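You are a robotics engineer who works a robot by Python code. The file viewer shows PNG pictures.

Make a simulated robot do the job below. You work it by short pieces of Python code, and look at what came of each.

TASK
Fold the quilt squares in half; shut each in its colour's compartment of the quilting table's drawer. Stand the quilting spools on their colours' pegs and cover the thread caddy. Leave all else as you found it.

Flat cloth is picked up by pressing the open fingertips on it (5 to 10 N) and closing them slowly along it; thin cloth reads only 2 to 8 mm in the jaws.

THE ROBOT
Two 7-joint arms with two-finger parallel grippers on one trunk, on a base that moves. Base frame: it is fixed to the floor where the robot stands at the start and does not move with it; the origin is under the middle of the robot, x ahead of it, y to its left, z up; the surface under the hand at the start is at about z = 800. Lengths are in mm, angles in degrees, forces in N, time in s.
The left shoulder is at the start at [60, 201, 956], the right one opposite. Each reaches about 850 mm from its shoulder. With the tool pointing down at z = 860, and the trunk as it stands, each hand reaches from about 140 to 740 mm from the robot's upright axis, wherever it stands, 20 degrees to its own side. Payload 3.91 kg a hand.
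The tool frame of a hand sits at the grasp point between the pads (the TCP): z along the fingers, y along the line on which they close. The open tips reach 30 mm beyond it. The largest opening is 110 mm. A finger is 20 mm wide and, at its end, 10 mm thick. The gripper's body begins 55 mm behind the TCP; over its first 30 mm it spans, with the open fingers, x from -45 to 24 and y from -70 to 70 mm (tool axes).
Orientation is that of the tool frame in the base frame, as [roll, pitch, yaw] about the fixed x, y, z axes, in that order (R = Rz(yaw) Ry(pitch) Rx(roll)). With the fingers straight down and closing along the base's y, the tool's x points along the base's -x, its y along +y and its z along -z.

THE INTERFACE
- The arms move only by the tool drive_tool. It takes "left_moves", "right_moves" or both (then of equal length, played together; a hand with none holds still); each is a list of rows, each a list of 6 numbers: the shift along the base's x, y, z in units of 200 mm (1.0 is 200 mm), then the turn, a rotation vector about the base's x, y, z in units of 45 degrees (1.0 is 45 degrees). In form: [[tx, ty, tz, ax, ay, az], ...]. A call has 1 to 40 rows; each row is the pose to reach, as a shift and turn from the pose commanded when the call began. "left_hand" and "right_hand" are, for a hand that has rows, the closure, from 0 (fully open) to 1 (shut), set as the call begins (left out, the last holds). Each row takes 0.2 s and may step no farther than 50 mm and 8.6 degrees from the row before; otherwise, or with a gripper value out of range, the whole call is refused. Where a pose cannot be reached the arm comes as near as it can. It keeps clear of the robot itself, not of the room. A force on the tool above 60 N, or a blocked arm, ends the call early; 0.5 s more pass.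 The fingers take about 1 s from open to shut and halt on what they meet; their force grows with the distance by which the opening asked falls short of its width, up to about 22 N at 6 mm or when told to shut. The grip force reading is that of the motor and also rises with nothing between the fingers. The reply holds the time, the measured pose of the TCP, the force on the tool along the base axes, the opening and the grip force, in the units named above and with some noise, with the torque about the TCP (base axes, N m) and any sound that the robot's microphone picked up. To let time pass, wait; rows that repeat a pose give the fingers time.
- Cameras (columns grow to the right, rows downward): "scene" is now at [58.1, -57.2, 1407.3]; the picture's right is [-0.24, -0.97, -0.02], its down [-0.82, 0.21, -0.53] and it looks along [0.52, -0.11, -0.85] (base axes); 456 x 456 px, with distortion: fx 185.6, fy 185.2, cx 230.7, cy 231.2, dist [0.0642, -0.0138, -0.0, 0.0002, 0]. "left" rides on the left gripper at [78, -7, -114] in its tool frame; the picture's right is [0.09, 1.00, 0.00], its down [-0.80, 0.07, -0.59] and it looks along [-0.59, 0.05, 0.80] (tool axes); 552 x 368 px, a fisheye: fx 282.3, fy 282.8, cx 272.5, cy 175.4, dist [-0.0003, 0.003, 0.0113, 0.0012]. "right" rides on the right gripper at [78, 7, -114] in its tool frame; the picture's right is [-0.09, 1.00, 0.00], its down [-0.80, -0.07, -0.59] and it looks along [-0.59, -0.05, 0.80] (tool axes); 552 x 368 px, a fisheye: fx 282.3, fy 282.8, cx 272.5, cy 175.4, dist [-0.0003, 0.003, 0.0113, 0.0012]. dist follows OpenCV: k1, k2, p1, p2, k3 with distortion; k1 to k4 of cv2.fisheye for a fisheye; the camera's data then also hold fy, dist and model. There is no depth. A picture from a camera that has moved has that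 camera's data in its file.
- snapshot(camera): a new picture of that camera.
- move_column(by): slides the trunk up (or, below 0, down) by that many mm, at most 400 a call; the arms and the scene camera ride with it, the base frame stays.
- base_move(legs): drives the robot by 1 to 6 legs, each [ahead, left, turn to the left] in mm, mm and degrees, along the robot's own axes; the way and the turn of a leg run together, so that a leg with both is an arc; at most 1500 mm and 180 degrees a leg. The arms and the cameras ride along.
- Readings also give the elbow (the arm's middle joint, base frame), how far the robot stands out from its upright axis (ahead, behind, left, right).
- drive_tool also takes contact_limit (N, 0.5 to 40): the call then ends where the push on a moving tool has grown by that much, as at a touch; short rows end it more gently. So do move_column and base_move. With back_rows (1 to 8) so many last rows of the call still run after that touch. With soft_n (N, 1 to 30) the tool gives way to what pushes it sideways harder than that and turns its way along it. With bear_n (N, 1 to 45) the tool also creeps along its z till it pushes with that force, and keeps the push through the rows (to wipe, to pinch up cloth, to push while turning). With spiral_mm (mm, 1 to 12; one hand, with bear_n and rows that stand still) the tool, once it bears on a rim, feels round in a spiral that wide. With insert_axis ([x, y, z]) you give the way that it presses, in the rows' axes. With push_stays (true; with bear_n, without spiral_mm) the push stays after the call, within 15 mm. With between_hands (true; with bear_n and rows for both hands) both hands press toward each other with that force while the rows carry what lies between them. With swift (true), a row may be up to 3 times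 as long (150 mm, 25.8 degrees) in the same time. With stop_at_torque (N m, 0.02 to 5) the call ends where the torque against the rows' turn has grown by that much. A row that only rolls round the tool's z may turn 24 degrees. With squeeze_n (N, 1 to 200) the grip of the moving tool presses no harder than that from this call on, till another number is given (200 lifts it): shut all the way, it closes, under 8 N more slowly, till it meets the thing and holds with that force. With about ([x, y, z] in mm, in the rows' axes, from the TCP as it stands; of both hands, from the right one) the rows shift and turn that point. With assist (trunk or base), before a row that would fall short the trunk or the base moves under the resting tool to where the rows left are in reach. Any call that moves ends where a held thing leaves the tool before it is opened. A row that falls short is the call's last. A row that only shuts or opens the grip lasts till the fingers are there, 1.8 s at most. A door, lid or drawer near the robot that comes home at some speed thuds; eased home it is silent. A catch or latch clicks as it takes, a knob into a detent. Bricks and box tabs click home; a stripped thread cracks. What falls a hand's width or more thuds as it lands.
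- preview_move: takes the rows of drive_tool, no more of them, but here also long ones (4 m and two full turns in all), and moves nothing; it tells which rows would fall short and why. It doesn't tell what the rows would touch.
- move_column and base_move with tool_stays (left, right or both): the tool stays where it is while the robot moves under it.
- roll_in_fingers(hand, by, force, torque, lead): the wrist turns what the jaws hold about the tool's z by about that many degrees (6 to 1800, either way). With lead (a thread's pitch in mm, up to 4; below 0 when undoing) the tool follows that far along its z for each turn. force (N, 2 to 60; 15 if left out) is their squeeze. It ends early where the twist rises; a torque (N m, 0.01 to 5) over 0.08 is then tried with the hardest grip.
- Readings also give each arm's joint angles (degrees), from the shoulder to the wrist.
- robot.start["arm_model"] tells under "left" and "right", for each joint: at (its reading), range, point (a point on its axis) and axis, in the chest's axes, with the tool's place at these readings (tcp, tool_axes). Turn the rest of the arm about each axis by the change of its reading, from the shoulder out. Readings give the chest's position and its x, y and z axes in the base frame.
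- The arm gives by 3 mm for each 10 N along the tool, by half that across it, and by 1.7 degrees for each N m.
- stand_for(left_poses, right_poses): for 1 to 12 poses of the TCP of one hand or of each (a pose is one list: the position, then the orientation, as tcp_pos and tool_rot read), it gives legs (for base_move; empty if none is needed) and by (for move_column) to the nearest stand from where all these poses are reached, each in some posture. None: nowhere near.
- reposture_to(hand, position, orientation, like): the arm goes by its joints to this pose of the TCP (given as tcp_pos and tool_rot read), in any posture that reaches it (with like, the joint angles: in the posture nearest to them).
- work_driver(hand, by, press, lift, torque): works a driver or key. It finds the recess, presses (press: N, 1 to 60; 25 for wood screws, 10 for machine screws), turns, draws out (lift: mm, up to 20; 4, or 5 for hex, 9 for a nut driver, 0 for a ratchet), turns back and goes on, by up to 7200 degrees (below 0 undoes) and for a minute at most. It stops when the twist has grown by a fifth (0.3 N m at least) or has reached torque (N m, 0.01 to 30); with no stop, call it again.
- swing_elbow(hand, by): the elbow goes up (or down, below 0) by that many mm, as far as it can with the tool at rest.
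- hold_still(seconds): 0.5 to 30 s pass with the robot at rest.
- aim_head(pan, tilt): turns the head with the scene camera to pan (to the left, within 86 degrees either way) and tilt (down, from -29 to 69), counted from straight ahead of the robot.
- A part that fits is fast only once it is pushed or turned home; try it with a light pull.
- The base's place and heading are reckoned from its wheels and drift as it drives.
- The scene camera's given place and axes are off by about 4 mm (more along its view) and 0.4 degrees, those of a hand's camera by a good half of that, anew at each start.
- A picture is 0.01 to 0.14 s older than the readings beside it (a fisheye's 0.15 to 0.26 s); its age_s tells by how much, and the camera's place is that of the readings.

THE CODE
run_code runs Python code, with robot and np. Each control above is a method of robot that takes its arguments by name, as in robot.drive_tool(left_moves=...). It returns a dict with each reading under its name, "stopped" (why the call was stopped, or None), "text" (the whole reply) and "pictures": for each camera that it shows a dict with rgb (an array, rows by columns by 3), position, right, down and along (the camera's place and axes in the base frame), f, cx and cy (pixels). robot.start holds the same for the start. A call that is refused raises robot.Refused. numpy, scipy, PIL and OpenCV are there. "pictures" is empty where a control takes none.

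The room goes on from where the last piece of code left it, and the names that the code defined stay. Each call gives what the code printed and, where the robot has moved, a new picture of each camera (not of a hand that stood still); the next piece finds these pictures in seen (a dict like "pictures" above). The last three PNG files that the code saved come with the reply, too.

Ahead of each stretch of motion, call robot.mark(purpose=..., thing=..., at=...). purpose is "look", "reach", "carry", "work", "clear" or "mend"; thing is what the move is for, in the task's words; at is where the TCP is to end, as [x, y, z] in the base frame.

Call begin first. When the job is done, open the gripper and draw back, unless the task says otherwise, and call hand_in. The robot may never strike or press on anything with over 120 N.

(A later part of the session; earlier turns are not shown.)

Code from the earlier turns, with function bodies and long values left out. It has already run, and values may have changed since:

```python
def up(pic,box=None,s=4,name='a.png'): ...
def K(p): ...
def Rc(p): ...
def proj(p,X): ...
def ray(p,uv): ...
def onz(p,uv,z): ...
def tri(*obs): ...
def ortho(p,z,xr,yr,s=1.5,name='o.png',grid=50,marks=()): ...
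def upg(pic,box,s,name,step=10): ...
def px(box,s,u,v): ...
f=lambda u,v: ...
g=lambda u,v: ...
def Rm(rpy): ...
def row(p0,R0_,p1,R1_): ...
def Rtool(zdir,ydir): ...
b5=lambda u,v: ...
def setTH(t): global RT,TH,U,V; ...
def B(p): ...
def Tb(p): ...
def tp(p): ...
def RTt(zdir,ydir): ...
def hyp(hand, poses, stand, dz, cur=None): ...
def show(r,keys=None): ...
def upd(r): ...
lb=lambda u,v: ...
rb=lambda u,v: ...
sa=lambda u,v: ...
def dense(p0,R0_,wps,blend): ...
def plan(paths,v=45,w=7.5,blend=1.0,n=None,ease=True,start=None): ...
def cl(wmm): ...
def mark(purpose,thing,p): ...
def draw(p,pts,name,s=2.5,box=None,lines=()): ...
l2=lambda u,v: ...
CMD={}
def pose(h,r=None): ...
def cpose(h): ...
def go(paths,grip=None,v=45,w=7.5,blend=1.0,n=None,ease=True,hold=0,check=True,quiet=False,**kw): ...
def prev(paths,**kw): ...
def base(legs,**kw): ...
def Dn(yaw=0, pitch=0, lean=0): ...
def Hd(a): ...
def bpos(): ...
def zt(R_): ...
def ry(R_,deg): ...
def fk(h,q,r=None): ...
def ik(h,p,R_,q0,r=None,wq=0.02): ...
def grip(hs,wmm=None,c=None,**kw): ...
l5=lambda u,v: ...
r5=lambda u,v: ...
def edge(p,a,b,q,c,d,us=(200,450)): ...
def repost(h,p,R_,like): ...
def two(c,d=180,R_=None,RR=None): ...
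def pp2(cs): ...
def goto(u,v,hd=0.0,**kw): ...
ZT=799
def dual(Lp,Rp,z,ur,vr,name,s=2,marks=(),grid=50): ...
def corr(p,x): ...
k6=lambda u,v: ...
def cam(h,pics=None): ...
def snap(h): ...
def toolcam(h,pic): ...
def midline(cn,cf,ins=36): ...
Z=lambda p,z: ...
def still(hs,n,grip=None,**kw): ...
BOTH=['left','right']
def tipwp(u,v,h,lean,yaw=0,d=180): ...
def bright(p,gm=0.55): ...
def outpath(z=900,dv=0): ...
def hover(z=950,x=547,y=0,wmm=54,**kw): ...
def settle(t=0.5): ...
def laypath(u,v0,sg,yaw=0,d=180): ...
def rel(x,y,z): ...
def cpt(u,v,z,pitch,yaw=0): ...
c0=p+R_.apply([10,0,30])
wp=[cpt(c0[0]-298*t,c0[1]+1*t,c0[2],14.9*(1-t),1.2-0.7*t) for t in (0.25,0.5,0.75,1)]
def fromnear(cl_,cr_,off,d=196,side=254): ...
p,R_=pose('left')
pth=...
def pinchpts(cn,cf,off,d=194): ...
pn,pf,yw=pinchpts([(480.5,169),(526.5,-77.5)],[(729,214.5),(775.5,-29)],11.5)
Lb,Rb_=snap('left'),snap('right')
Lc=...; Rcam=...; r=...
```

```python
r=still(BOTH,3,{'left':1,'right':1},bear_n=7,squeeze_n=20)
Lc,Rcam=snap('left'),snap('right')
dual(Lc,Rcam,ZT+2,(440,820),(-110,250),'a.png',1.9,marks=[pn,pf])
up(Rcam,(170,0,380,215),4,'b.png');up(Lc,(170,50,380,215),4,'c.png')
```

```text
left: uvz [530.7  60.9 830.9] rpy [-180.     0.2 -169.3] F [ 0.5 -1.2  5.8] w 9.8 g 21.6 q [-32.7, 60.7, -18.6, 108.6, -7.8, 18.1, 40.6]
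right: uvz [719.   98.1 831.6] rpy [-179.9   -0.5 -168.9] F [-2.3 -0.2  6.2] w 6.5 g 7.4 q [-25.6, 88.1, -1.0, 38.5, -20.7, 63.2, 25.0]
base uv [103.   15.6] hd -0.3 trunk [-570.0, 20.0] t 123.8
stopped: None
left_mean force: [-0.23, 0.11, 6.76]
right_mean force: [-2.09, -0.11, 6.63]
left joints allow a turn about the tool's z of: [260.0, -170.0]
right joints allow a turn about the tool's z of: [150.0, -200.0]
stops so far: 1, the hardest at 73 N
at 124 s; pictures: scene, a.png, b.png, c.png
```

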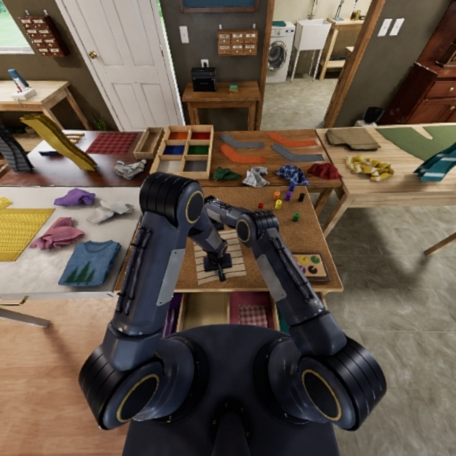

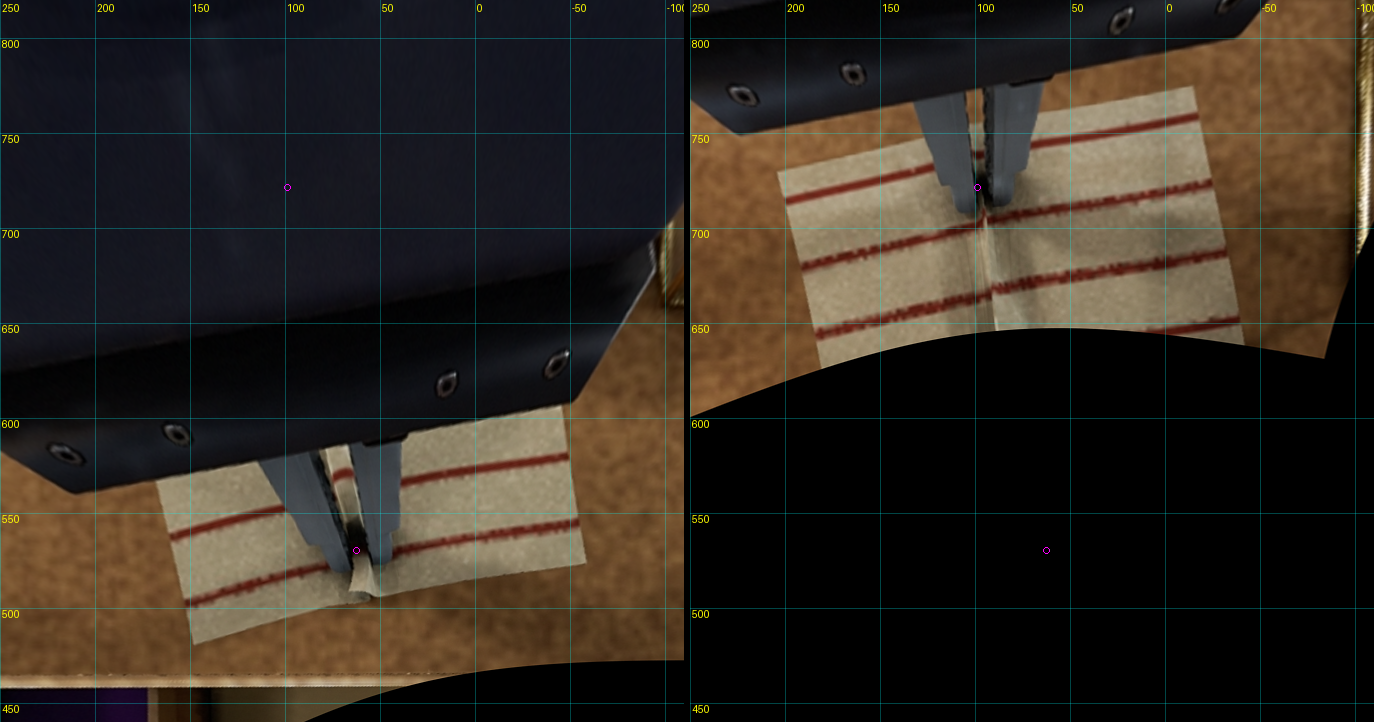

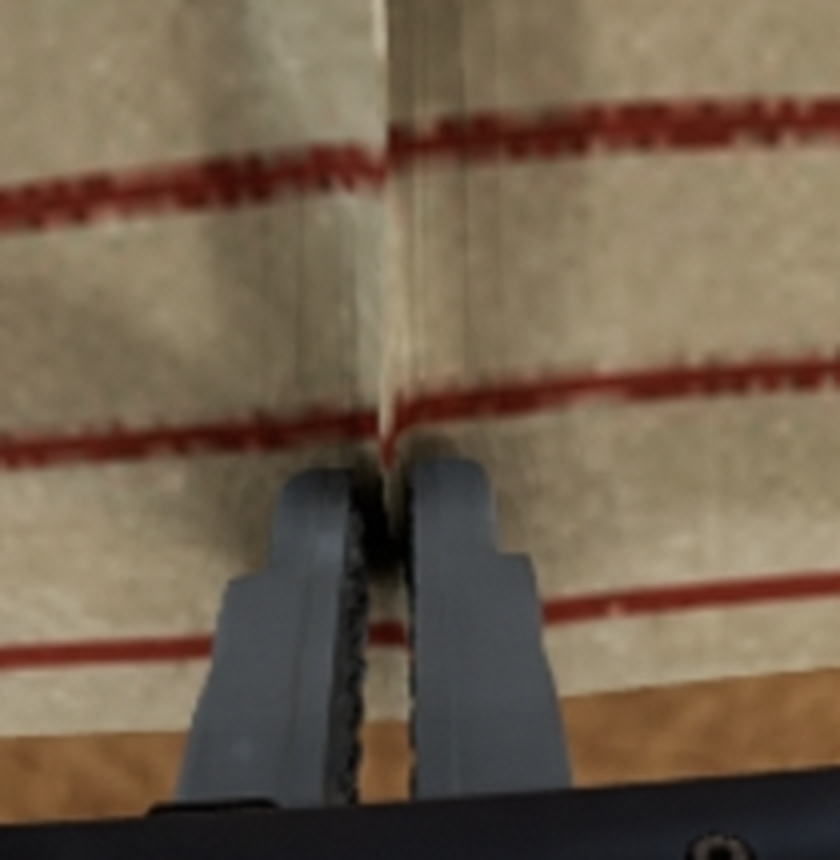

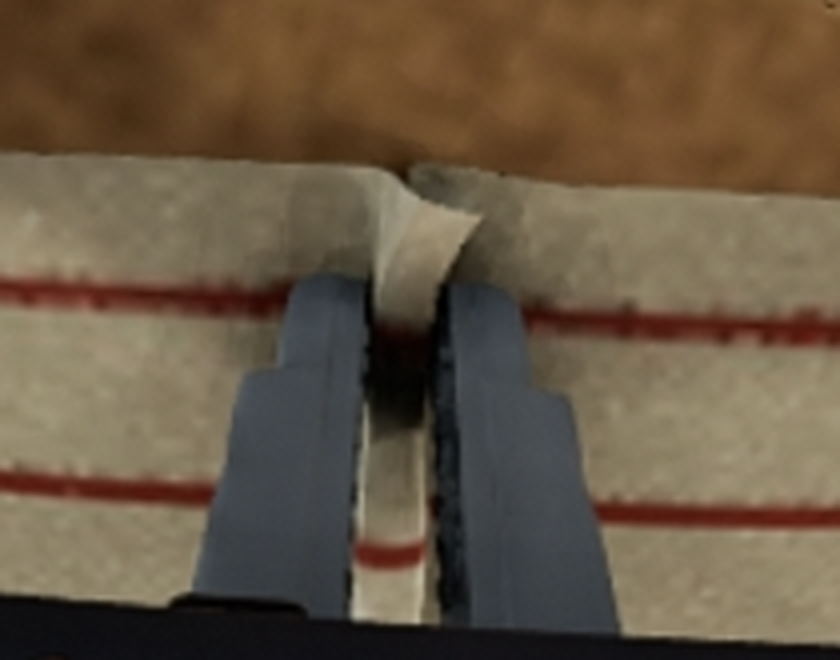

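```python
r=still('right',3,{'right':1},squeeze_n=200)
Rcam=snap('right');up(Rcam,(170,0,380,215),4,'b.png')
```

```text
left: uvz [530.7  60.9 830.9] rpy [-180.     0.2 -169.3] F [ 0.7 -0.5  6.1] w 9.8 g 22.0 q [-32.6, 60.7, -18.6, 108.6, -7.8, 18.1, 40.6]
right: uvz [719.   98.1 831.6] rpy [-179.9   -0.5 -168.9] F [-2.7 -1.   5.4] w 6.5 g 7.4 q [-25.6, 88.1, -1.0, 38.5, -20.7, 63.2, 25.0]
base uv [103.   15.6] hd -0.3 trunk [-570.0, 20.0] t 124.5
stopped: None
left_mean force: [-0.19, -0.3, 5.65]
right_mean force: [-2.92, 0.08, 6.32]
right joints allow a turn about the tool's z of: [150.0, -200.0]
stops so far: 1, the hardest at 73 N
at 125 s; pictures: scene, b.png
```

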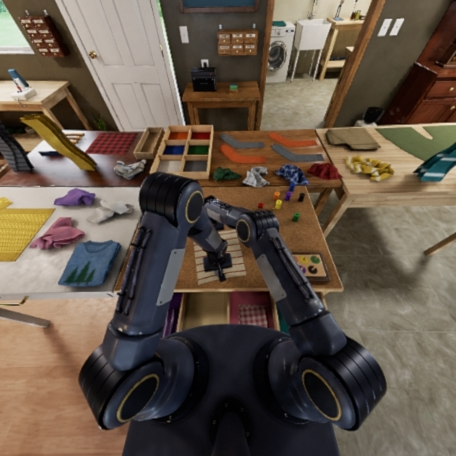

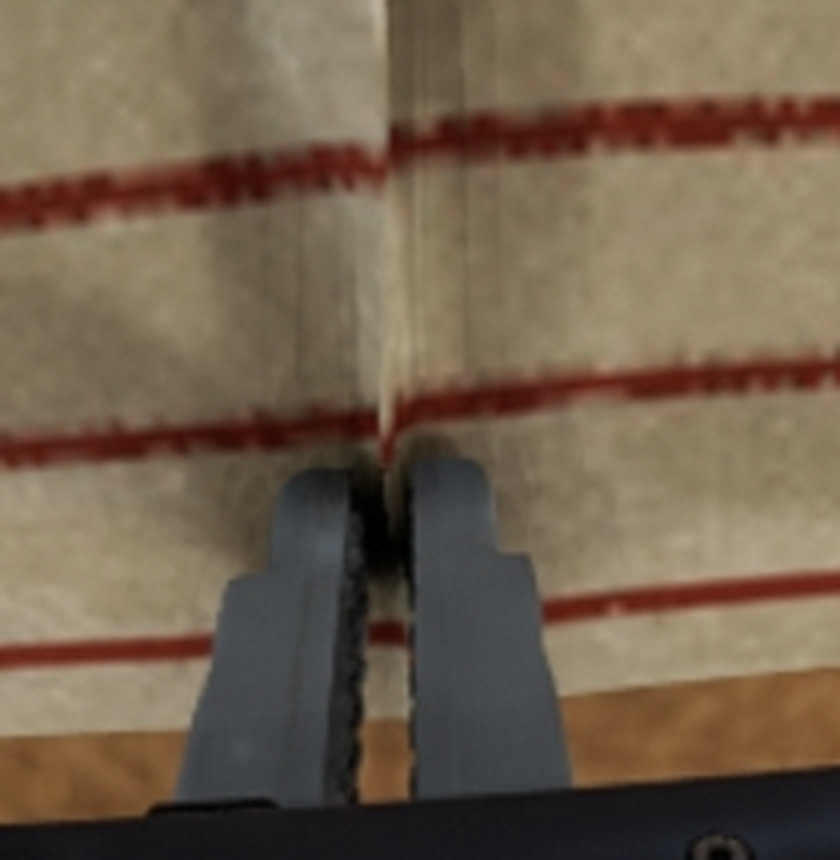

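```python
CMD.clear()
pl_,pr_=pose('left')[0],pose('right')[0]
mark('work','beige quilt square',Z(pl_,965))
r=go({'left':[(Z(pl_,862),Dn(yw))],'right':[(Z(pr_,862),Dn(yw))]},grip={'left':1,'right':1},v=12,squeeze_n=21)
up(snap('right'),(170,0,380,215),4,'b.png')
```

```text
left: uvz [531.2  61.4 860.9] rpy [ 179.8    0.  -169.2] F [ 0.5 -0.8 -0.5] w 10.0 g 22.1 q [-34.4, 55.8, -19.0, 110.2, -7.8, 21.8, 40.7]
right: uvz [720.6  97.4 858.6] rpy [ 179.7    0.5 -169.5] F [ 0.9 -0.   0.1] w 1.7 g 21.9 q [-26.6, 83.8, -1.1, 42.3, -20.5, 62.9, 26.0]
base uv [103.   15.7] hd -0.3 trunk [-570.0, 20.0] t 126.8
stopped: None
left joints allow a turn about the tool's z of: [260.0, -180.0]
right joints allow a turn about the tool's z of: [150.0, -200.0]
stops so far: 1, the hardest at 73 N
at 127 s; pictures: scene, right, left, b.png
```

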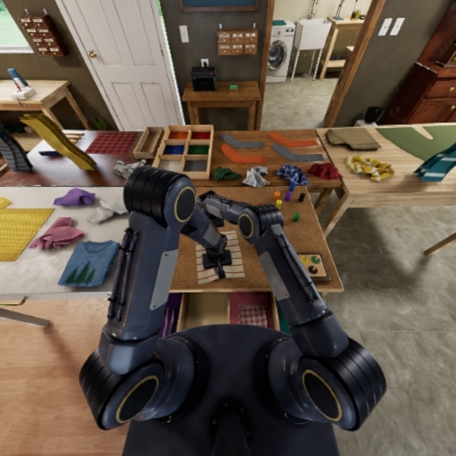

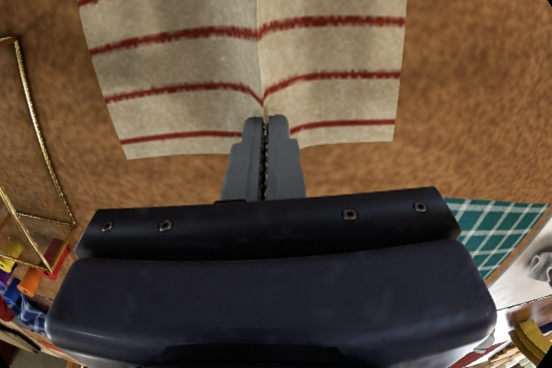

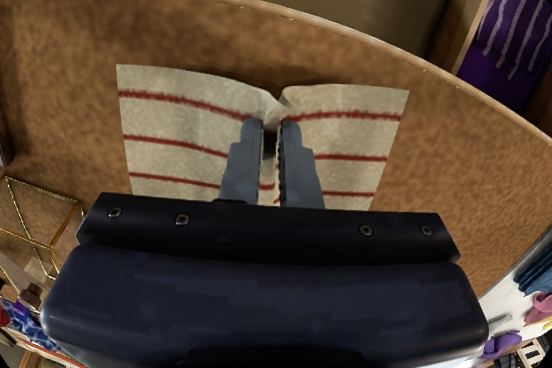

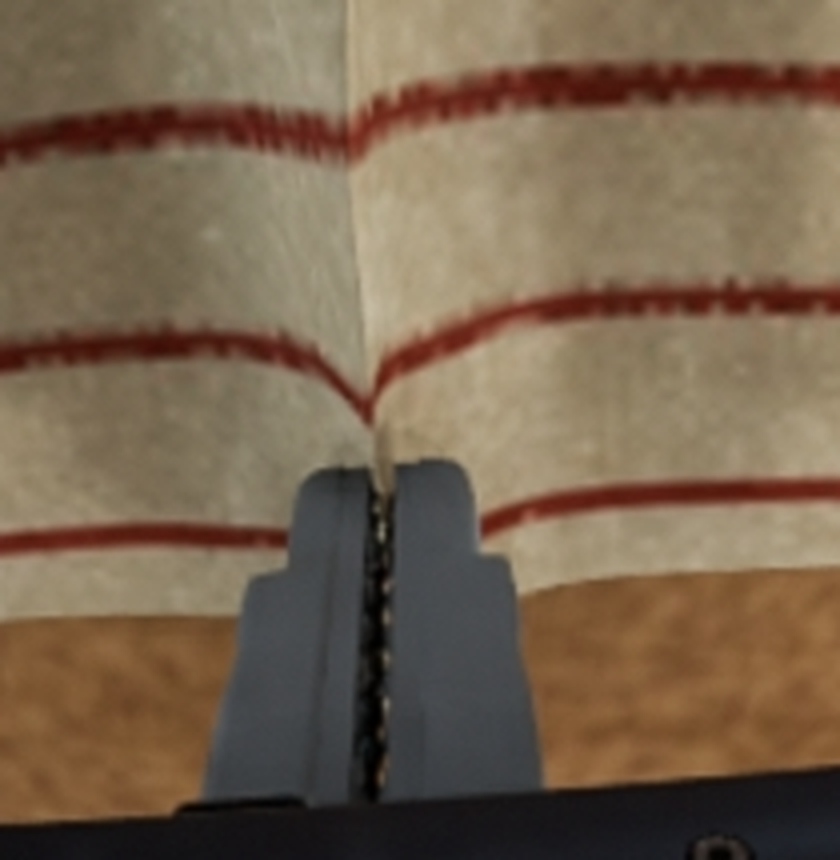

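```python
pl_,pr_=pose('left')[0],pose('right')[0];dd=np.linalg.norm((pl_-pr_)[:2]);print(dd);m=(pl_+pr_)/2
CMD.clear()
tw=lambda m,z,yaw,d:[(Z(m,z)+s_*d/2*np.array([np.cos(np.radians(yaw)),np.sin(np.radians(yaw)),0]),Dn(yaw)) for s_ in (-1,1)]
W=[tw(m,935,yw,dd),tw(m+[-15,-20,0],975,0,dd)]
r=go({'left':[w[0] for w in W],'right':[w[1] for w in W]},v=24,w=4)
if r['stopped'] is None:
    mark('carry','beige quilt square',[200,70,728])
    r=goto(-190,135);r=settle()
    Lc,Rcam=snap('left'),snap('right')
    dual(Lc,Rcam,686,(100,520),(-60,300),'b.png',1.8)
    dual(Lc,Rcam,800,(300,600),(-60,300),'c.png',1.8)
```

```text
192.83594063348258
left: uvz [514.8  58.2 973.7] rpy [-179.7    0.   179.8] F [-0.7  0.7 -0.1] w 10.0 g 22.4 q [-40.2, 36.9, -17.8, 113.9, -12.0, 37.8, 34.9]
right: uvz [701.5  59.4 973.3] rpy [-179.8   -0.3  180. ] F [ 0.7  0.2 -0.3] w 1.7 g 21.9 q [-28.7, 66.4, -2.7, 55.6, -18.2, 67.7, 35.3]
base uv [103.   15.6] hd -0.3 trunk [-570.0, 20.0] t 129.4
stopped: None
left joints allow a turn about the tool's z of: [240.0, -190.0]
right joints allow a turn about the tool's z of: [150.0, -210.0]
stops so far: 1, the hardest at 73 N
left: uvz [225.2 180.7 974.1] rpy [-1.798e+02 -1.000e-01 -1.799e+02] F [-0.3 -1.3  0.7] w 9.9 g 21.4 q [-37.7, 43.0, -16.6, 107.1, -10.8, 40.0, 33.5]
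right: uvz [414.1 182.6 971.6] rpy [-179.5   -0.5 -179.6] F [ 0.3  0.2 -0.3] w 1.7 g 22.2 q [-25.3, 71.9, -2.3, 47.3, -17.4, 70.7, 31.4]
base uv [-184.9  136.7] hd 0.2 trunk [-570.0, 20.0] t 131.8
stopped: None
stops so far: 1, the hardest at 73 N
left: uvz [225.5 180.8 974.9] rpy [-1.798e+02 -1.000e-01 -1.799e+02] F [-0.2  0.1 -0.3] w 9.9 g 21.8 q [-37.7, 43.0, -16.6, 107.1, -10.8, 40.0, 33.5]
right: uvz [414.9 182.8 971.7] rpy [-179.5   -0.5 -179.6] F [ 1.  -0.1  0.1] w 1.7 g 22.4 q [-25.3, 71.9, -2.3, 47.2, -17.4, 70.7, 31.4]
base uv [-184.5  136.5] hd 0.2 trunk [-570.0, 20.0] t 132.3
stopped: None
left_mean force: [-0.17, -0.19, -0.07]
right_mean force: [-0.1, 0.18, -0.03]
stops so far: 1, the hardest at 73 N
at 132 s; pictures: scene, right, left, b.png, c.png
```

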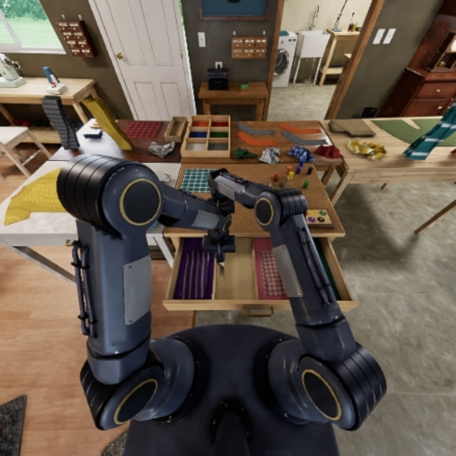

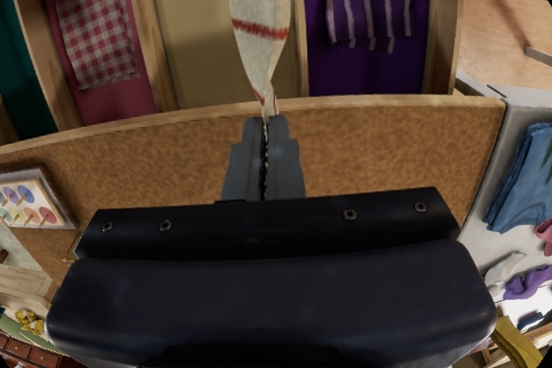

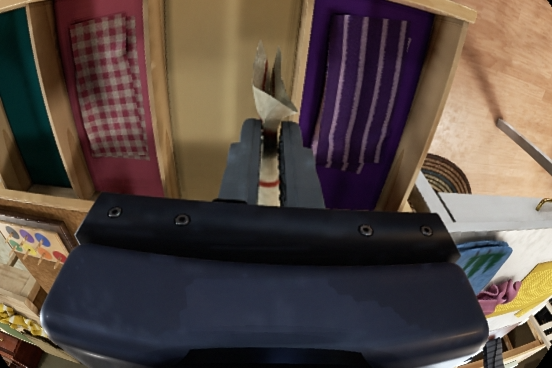

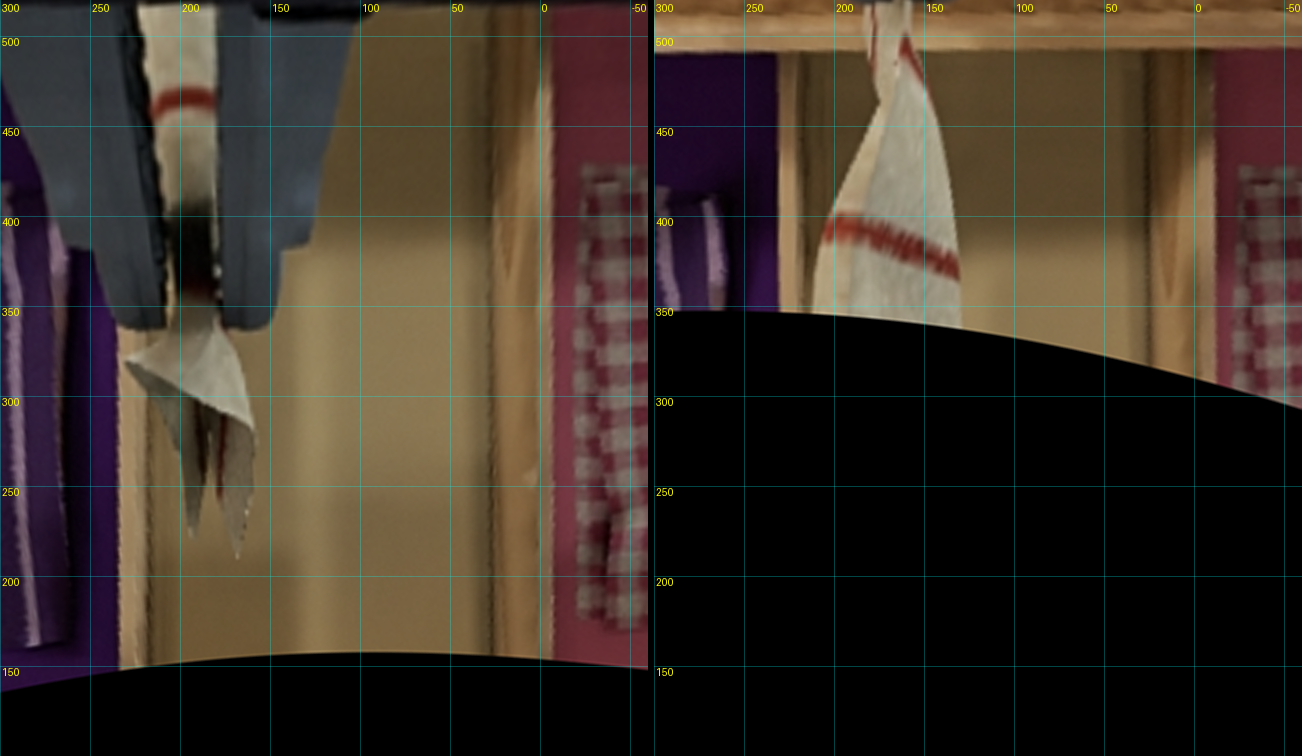

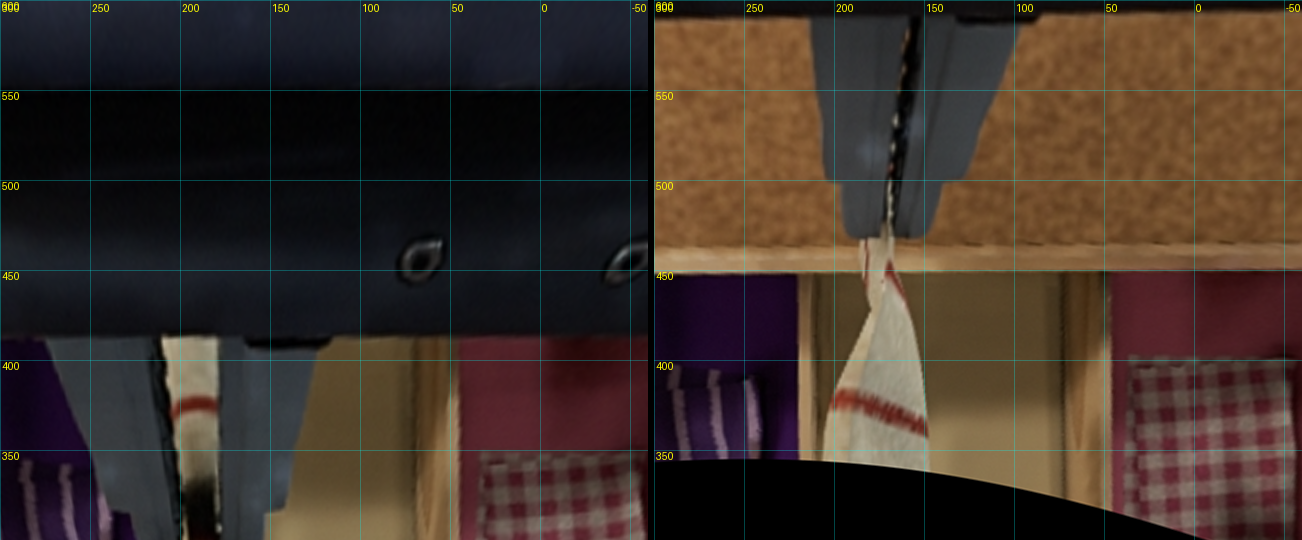

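```python
def laypath(u,v0,sg,yaw=0,d=180,end=103):
    W=[tipwp(u,v0+sg*dv,h,sg*ln,yaw,d) for dv,h,ln in ((0,145,0),(1,120,0),(10,110,0),(22,94,4),(51,64,14),(79,37,24),(end,17,30))]
    return {'left':[w[0] for w in W],'right':[w[1] for w in W]}
CMD.clear()
LP=laypath(293,184,-1,0,d=192,end=104)
first={'left':[(np.array([200,184,930.]),Dn()),LP['left'][0]],'right':[(np.array([391,184,930.]),Dn()),LP['right'][0]]}
print(prev({h:first[h]+LP[h][1:] for h in BOTH}))
r=go(first,v=30);CMD.clear()
if r['stopped'] is None: r=go({h:LP[h][1:] for h in BOTH},v=12,w=4,blend=0.8)
Lc,Rcam=bright(snap('left'),.7),bright(snap('right'),.7)
dual(Lc,Rcam,690,(100,480),(-10,250),'a.png',2.4)
```

```text
every row is in reach
left: uvz [198.1 183.  859.1] rpy [-1.798e+02 -1.000e-01 -1.799e+02] F [-0.4  0.7 -0.2] w 9.9 g 21.6 q [-34.8, 59.0, -16.9, 111.6, -11.2, 19.4, 35.8]
right: uvz [391.5 185.1 864. ] rpy [1.800e+02 1.000e-01 1.799e+02] F [-0.6  0.5 -0.5] w 1.7 g 22.4 q [-23.9, 78.5, -3.8, 55.3, -18.1, 55.4, 34.6]
base uv [-184.6  136.5] hd 0.2 trunk [-570.0, 20.0] t 135.8
stopped: None
left joints allow a turn about the tool's z of: [250.0, -200.0]
right joints allow a turn about the tool's z of: [150.0, -220.0]
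stops so far: 1, the hardest at 73 N
left: uvz [195.6  65.  730.5] rpy [149.8   0.  179.8] F [ 0.   0.3 -0.6] w 10.0 g 21.7 q [-56.4, 101.1, -23.6, 65.8, -6.5, 54.7, 57.6]
right: uvz [390.1  62.8 729.5] rpy [ 150.1    0.2 -180. ] F [-0.6  0.5  0. ] w 1.7 g 21.9 q [15.0, 86.1, 17.2, 60.0, -12.7, 36.9, -3.2]
base uv [-184.6  136.5] hd 0.2 trunk [-570.0, 20.0] t 140.3
stopped: None
left joints allow a turn about the tool's z of: [260.0, -90.0]
right joints allow a turn about the tool's z of: [200.0, -190.0]
stops so far: 1, the hardest at 73 N
at 140 s; pictures: scene, right, left, a.png
```

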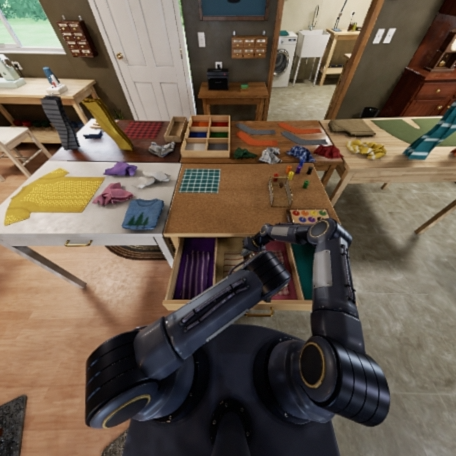

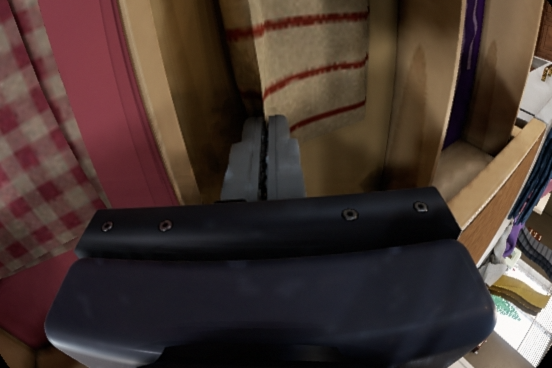

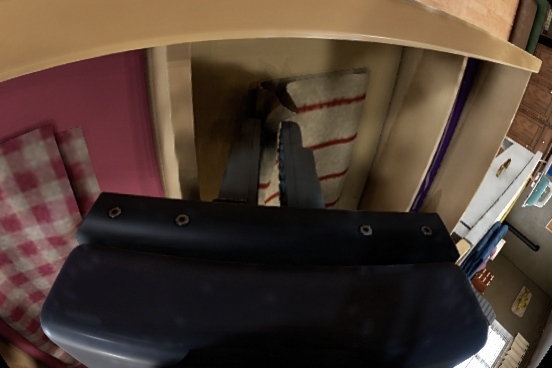

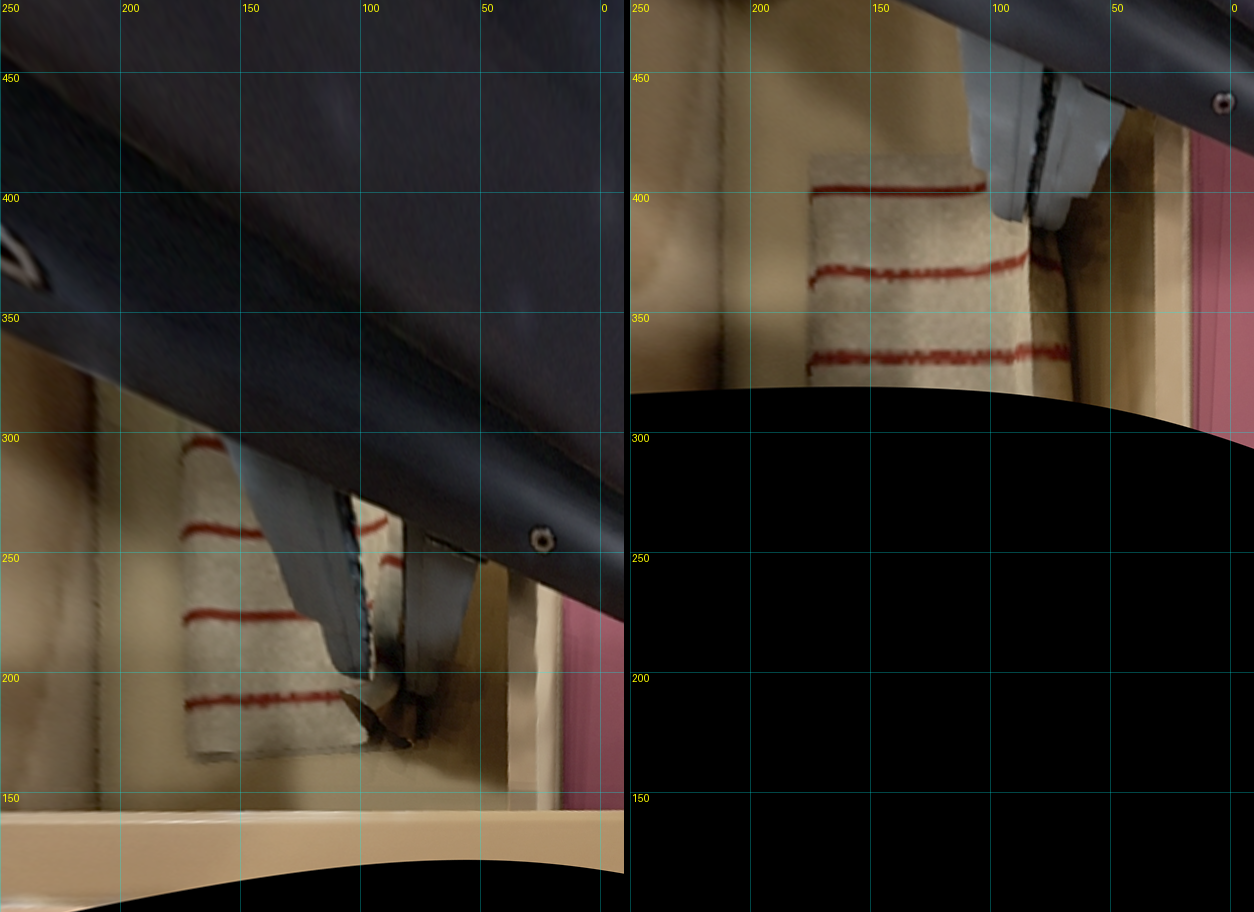

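```python
up(Rcam,(220,0,400,160),6,'b.png');up(Lc,(230,50,400,215),6,'c.png')
```

```text
at 140 s; pictures: b.png, c.png
```

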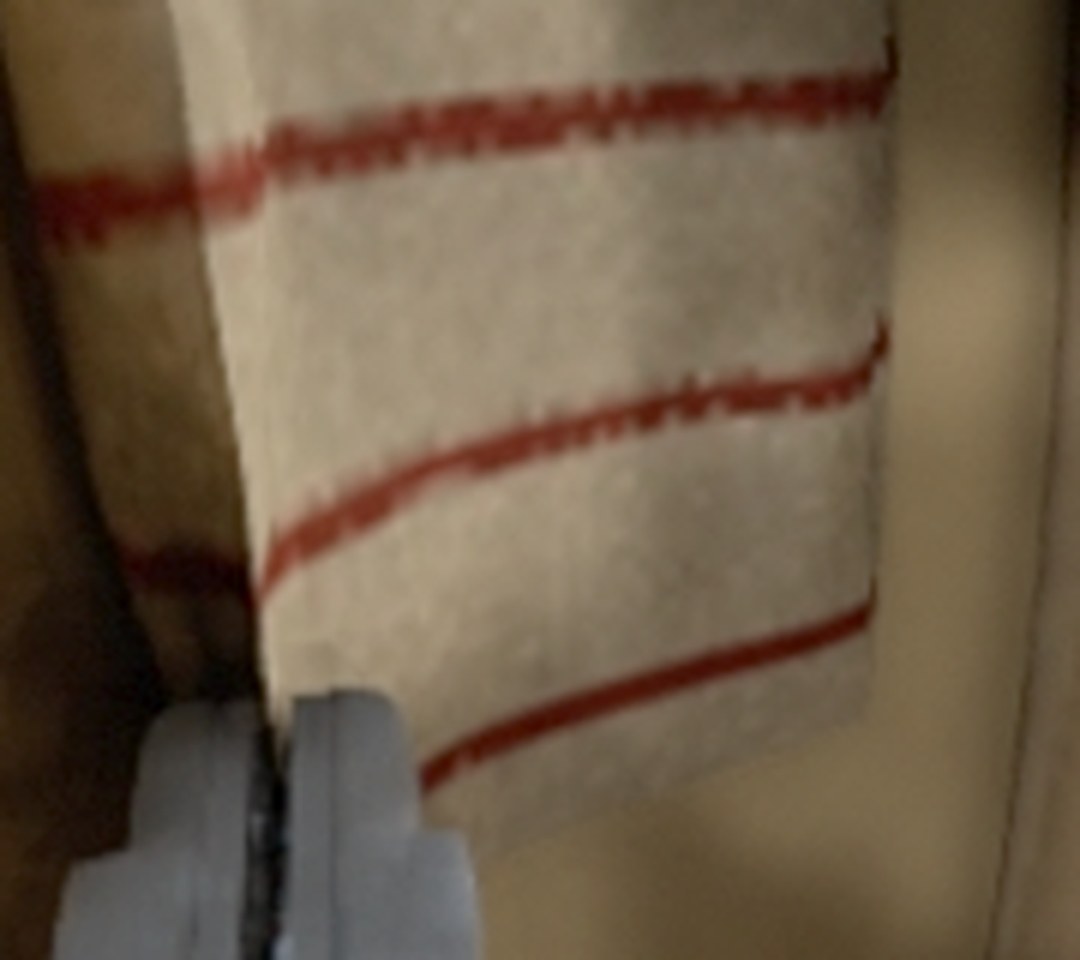

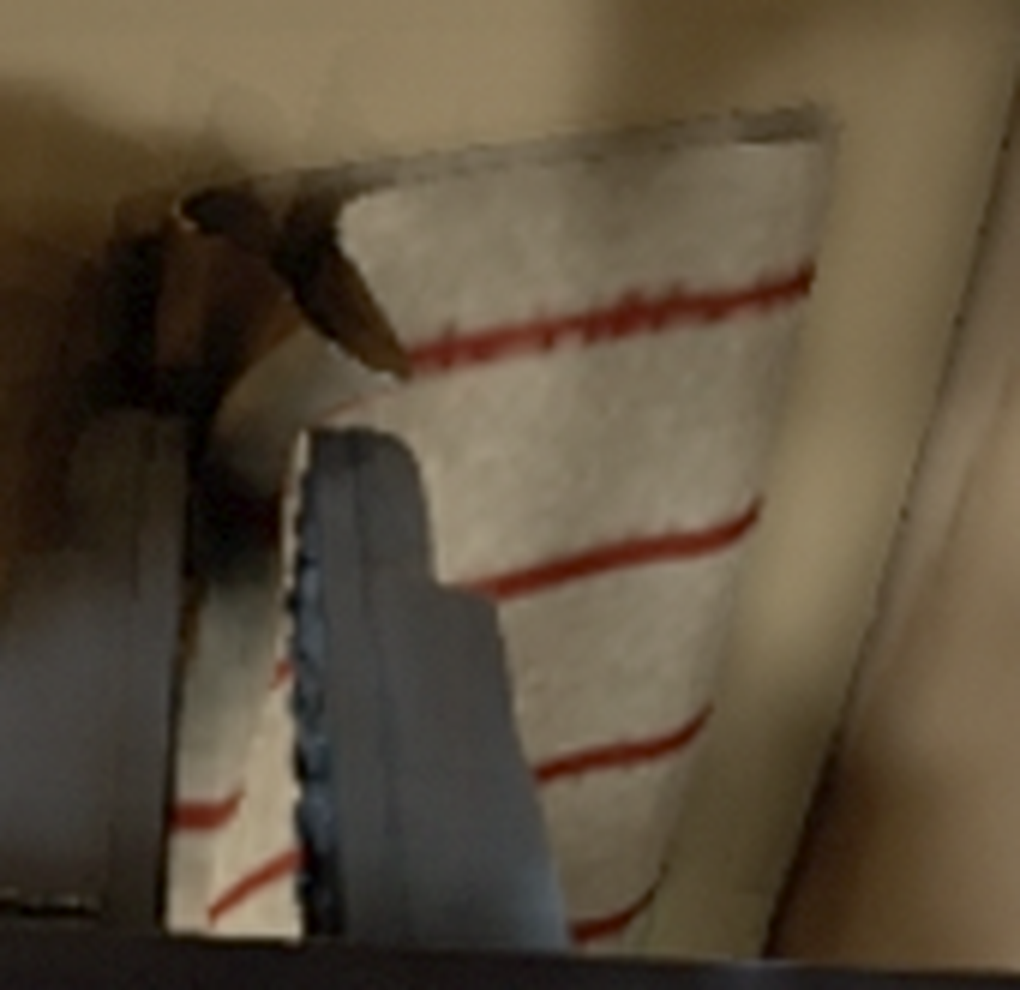

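```python
CMD.clear()
w_=tipwp(293,184-118,28,-30,0,192)
r=go({'left':[w_[0]],'right':[w_[1]]},v=8,hold=1)
Lc,Rcam=bright(snap('left'),.7),bright(snap('right'),.7)
dual(Lc,Rcam,690,(100,480),(-10,250),'a.png',2.4)
```

```text
left: uvz [198.5  51.  738. ] rpy [149.8   0.  179.8] F [ 0.8 -0.7  0.1] w 10.0 g 22.6 q [-56.8, 100.8, -23.4, 63.5, -6.3, 57.3, 57.5]
right: uvz [389.6  50.9 740.5] rpy [ 150.1    0.2 -180. ] F [0.4 0.  0.1] w 1.7 g 21.9 q [16.1, 84.1, 17.3, 61.6, -12.7, 37.5, -3.7]
base uv [-184.6  136.5] hd 0.2 trunk [-570.0, 20.0] t 141.6
stopped: None
left joints allow a turn about the tool's z of: [250.0, -100.0]
right joints allow a turn about the tool's z of: [200.0, -190.0]
stops so far: 1, the hardest at 73 N
at 142 s; pictures: scene, right, left, a.png
```

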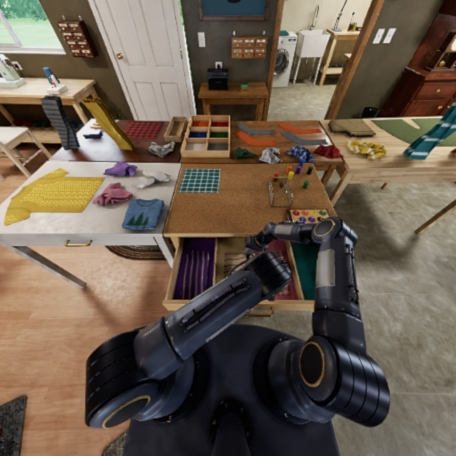

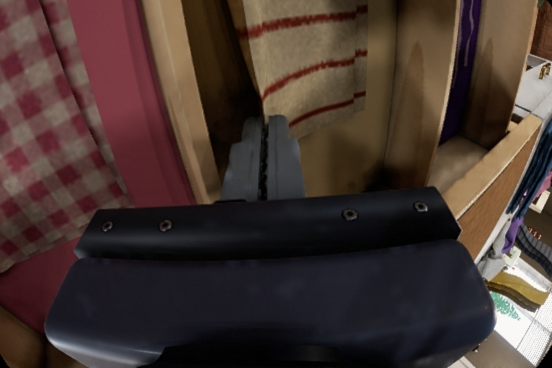

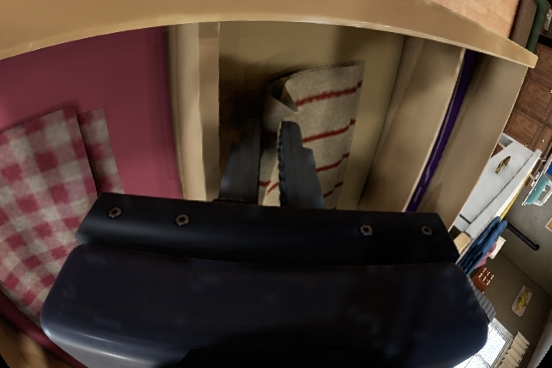

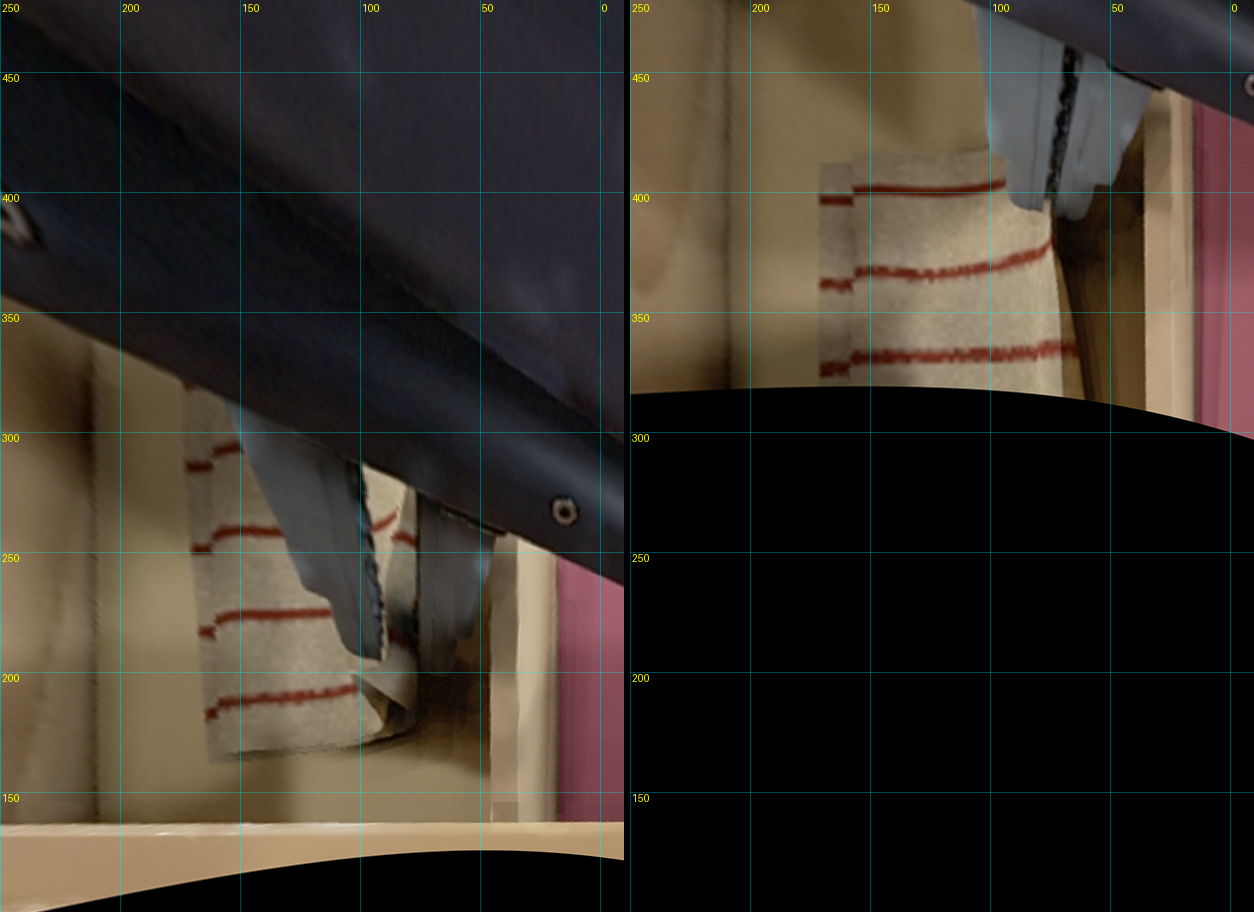

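```python
mark('clear','beige quilt square',[195,75,915])
r=grip(BOTH,22,squeeze_n=200);CMD.clear()
o=outpath(915,70)
o['right'][1]=(o['right'][1][0]+[8,0,0],Dn())
if r['stopped'] is None: r=go(o,v=32,w=6)
CMD.clear()
Lc,Rcam=bright(snap('left'),.7),bright(snap('right'),.7)
dual(Lc,Rcam,690,(100,480),(-10,250),'a.png',2.4)
up(Lc,(170,0,552,215),3.5,'c.png')
BG1=(Lc,Rcam)
```

```text
left: uvz [199.5  54.1 740.3] rpy [ 149.8    0.  -179.7] F [-1.   4.9  6. ] w 19.9 g 0.1 q [-56.6, 100.6, -23.4, 63.7, -6.2, 57.5, 57.7]
right: uvz [388.6  54.9 740.9] rpy [ 150.2    0.2 -179.9] F [-1.4  5.   5.2] w 20.3 g 0.1 q [15.8, 84.0, 17.3, 61.8, -12.7, 37.3, -3.5]
base uv [-184.5  136.7] hd 0.2 trunk [-570.0, 20.0] t 142.6
stopped: None
left_mean force: [0.16, 2.87, 2.75]
right_mean force: [0.18, 1.91, 2.12]
left joints allow a turn about the tool's z of: [250.0, -100.0]
right joints allow a turn about the tool's z of: [200.0, -190.0]
stops so far: 1, the hardest at 73 N
left: uvz [198.8  95.5 913.7] rpy [-179.7    0.4 -180. ] F [-0.4  0.2  0.1] w 21.8 g 0.1 q [-47.4, 57.2, -16.6, 103.4, -3.9, 32.4, 40.1]
right: uvz [397.7  95.1 912.2] rpy [179.7  -0.3 179.7] F [0.6 0.9 0.4] w 21.8 g 0.1 q [-15.5, 66.2, -0.9, 65.6, -22.1, 55.8, 29.3]
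base uv [-184.6  136.5] hd 0.2 trunk [-570.0, 20.0] t 144.7
stopped: None
left joints allow a turn about the tool's z of: [260.0, -180.0]
right joints allow a turn about the tool's z of: [160.0, -220.0]
stops so far: 1, the hardest at 73 N
at 145 s; pictures: scene, right, left, a.png, c.png
```

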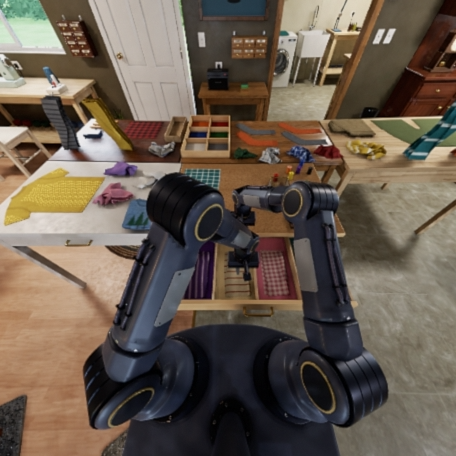

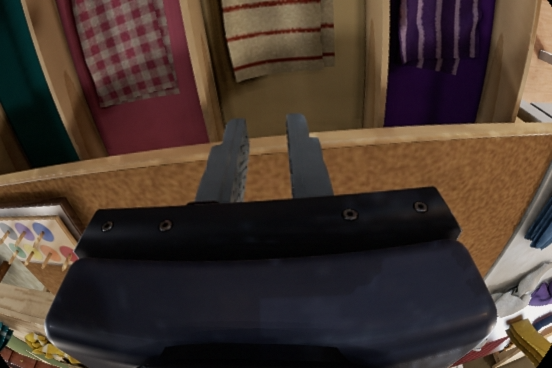

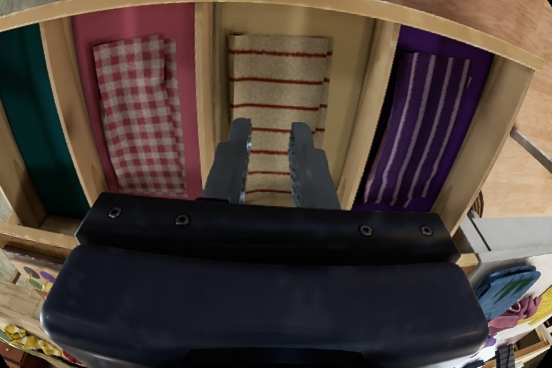

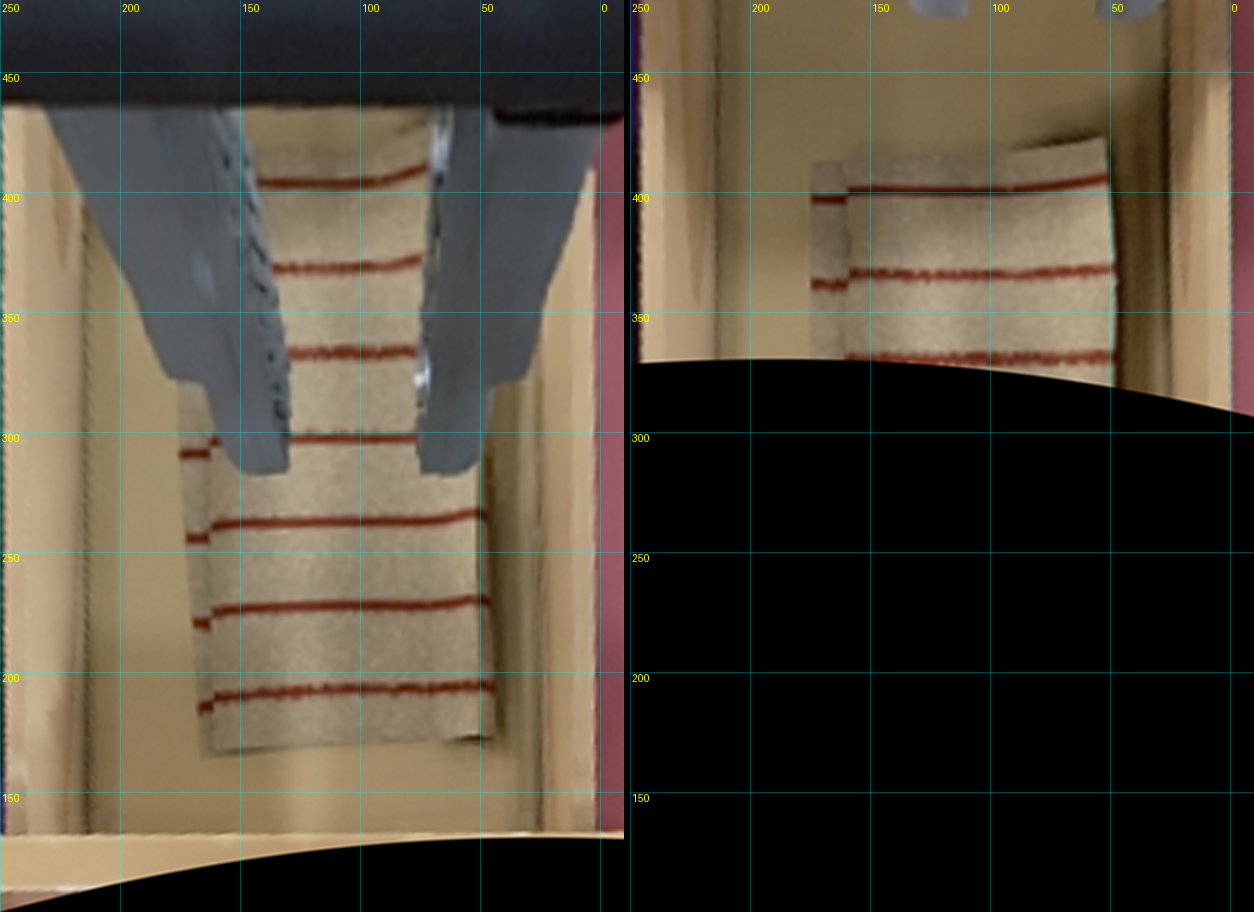

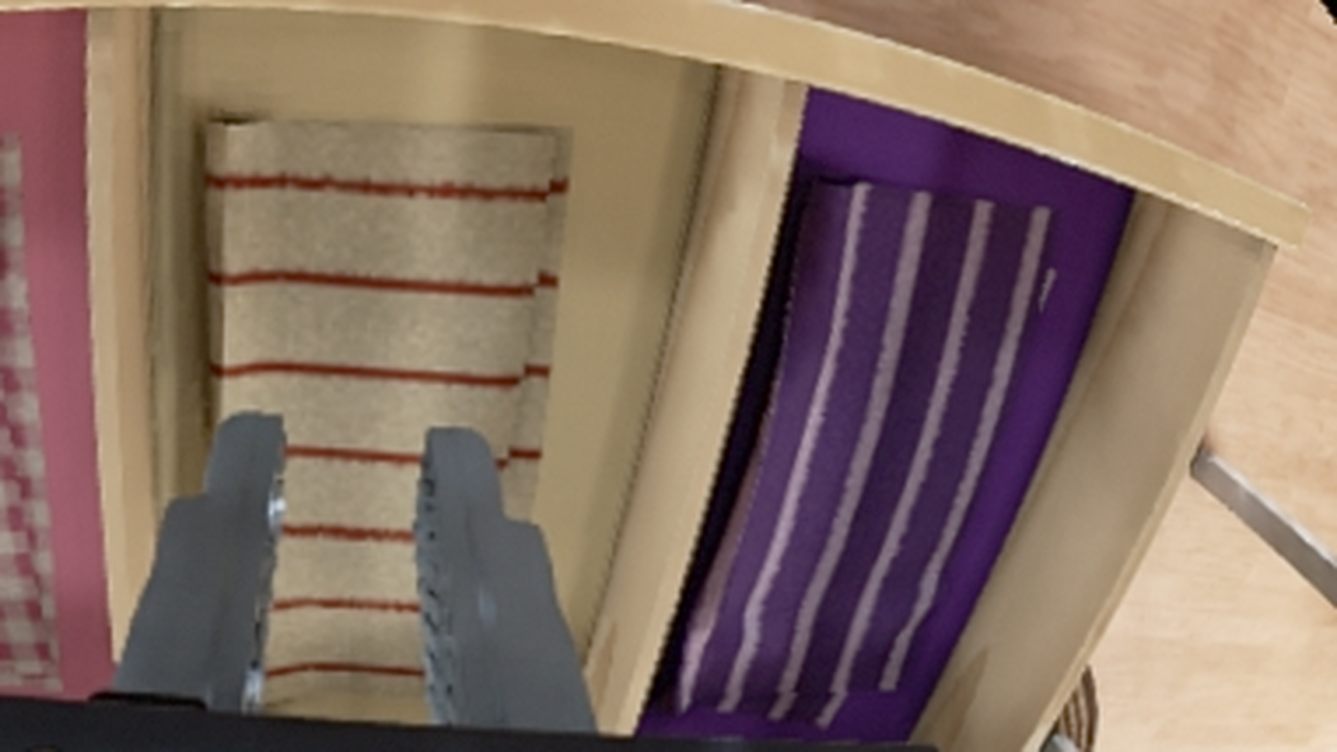

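```python
dual(BG1[0],BG1[1],690,(100,480),(190,450),'a.png',2.4)
```

```text
at 145 s; pictures: a.png
```

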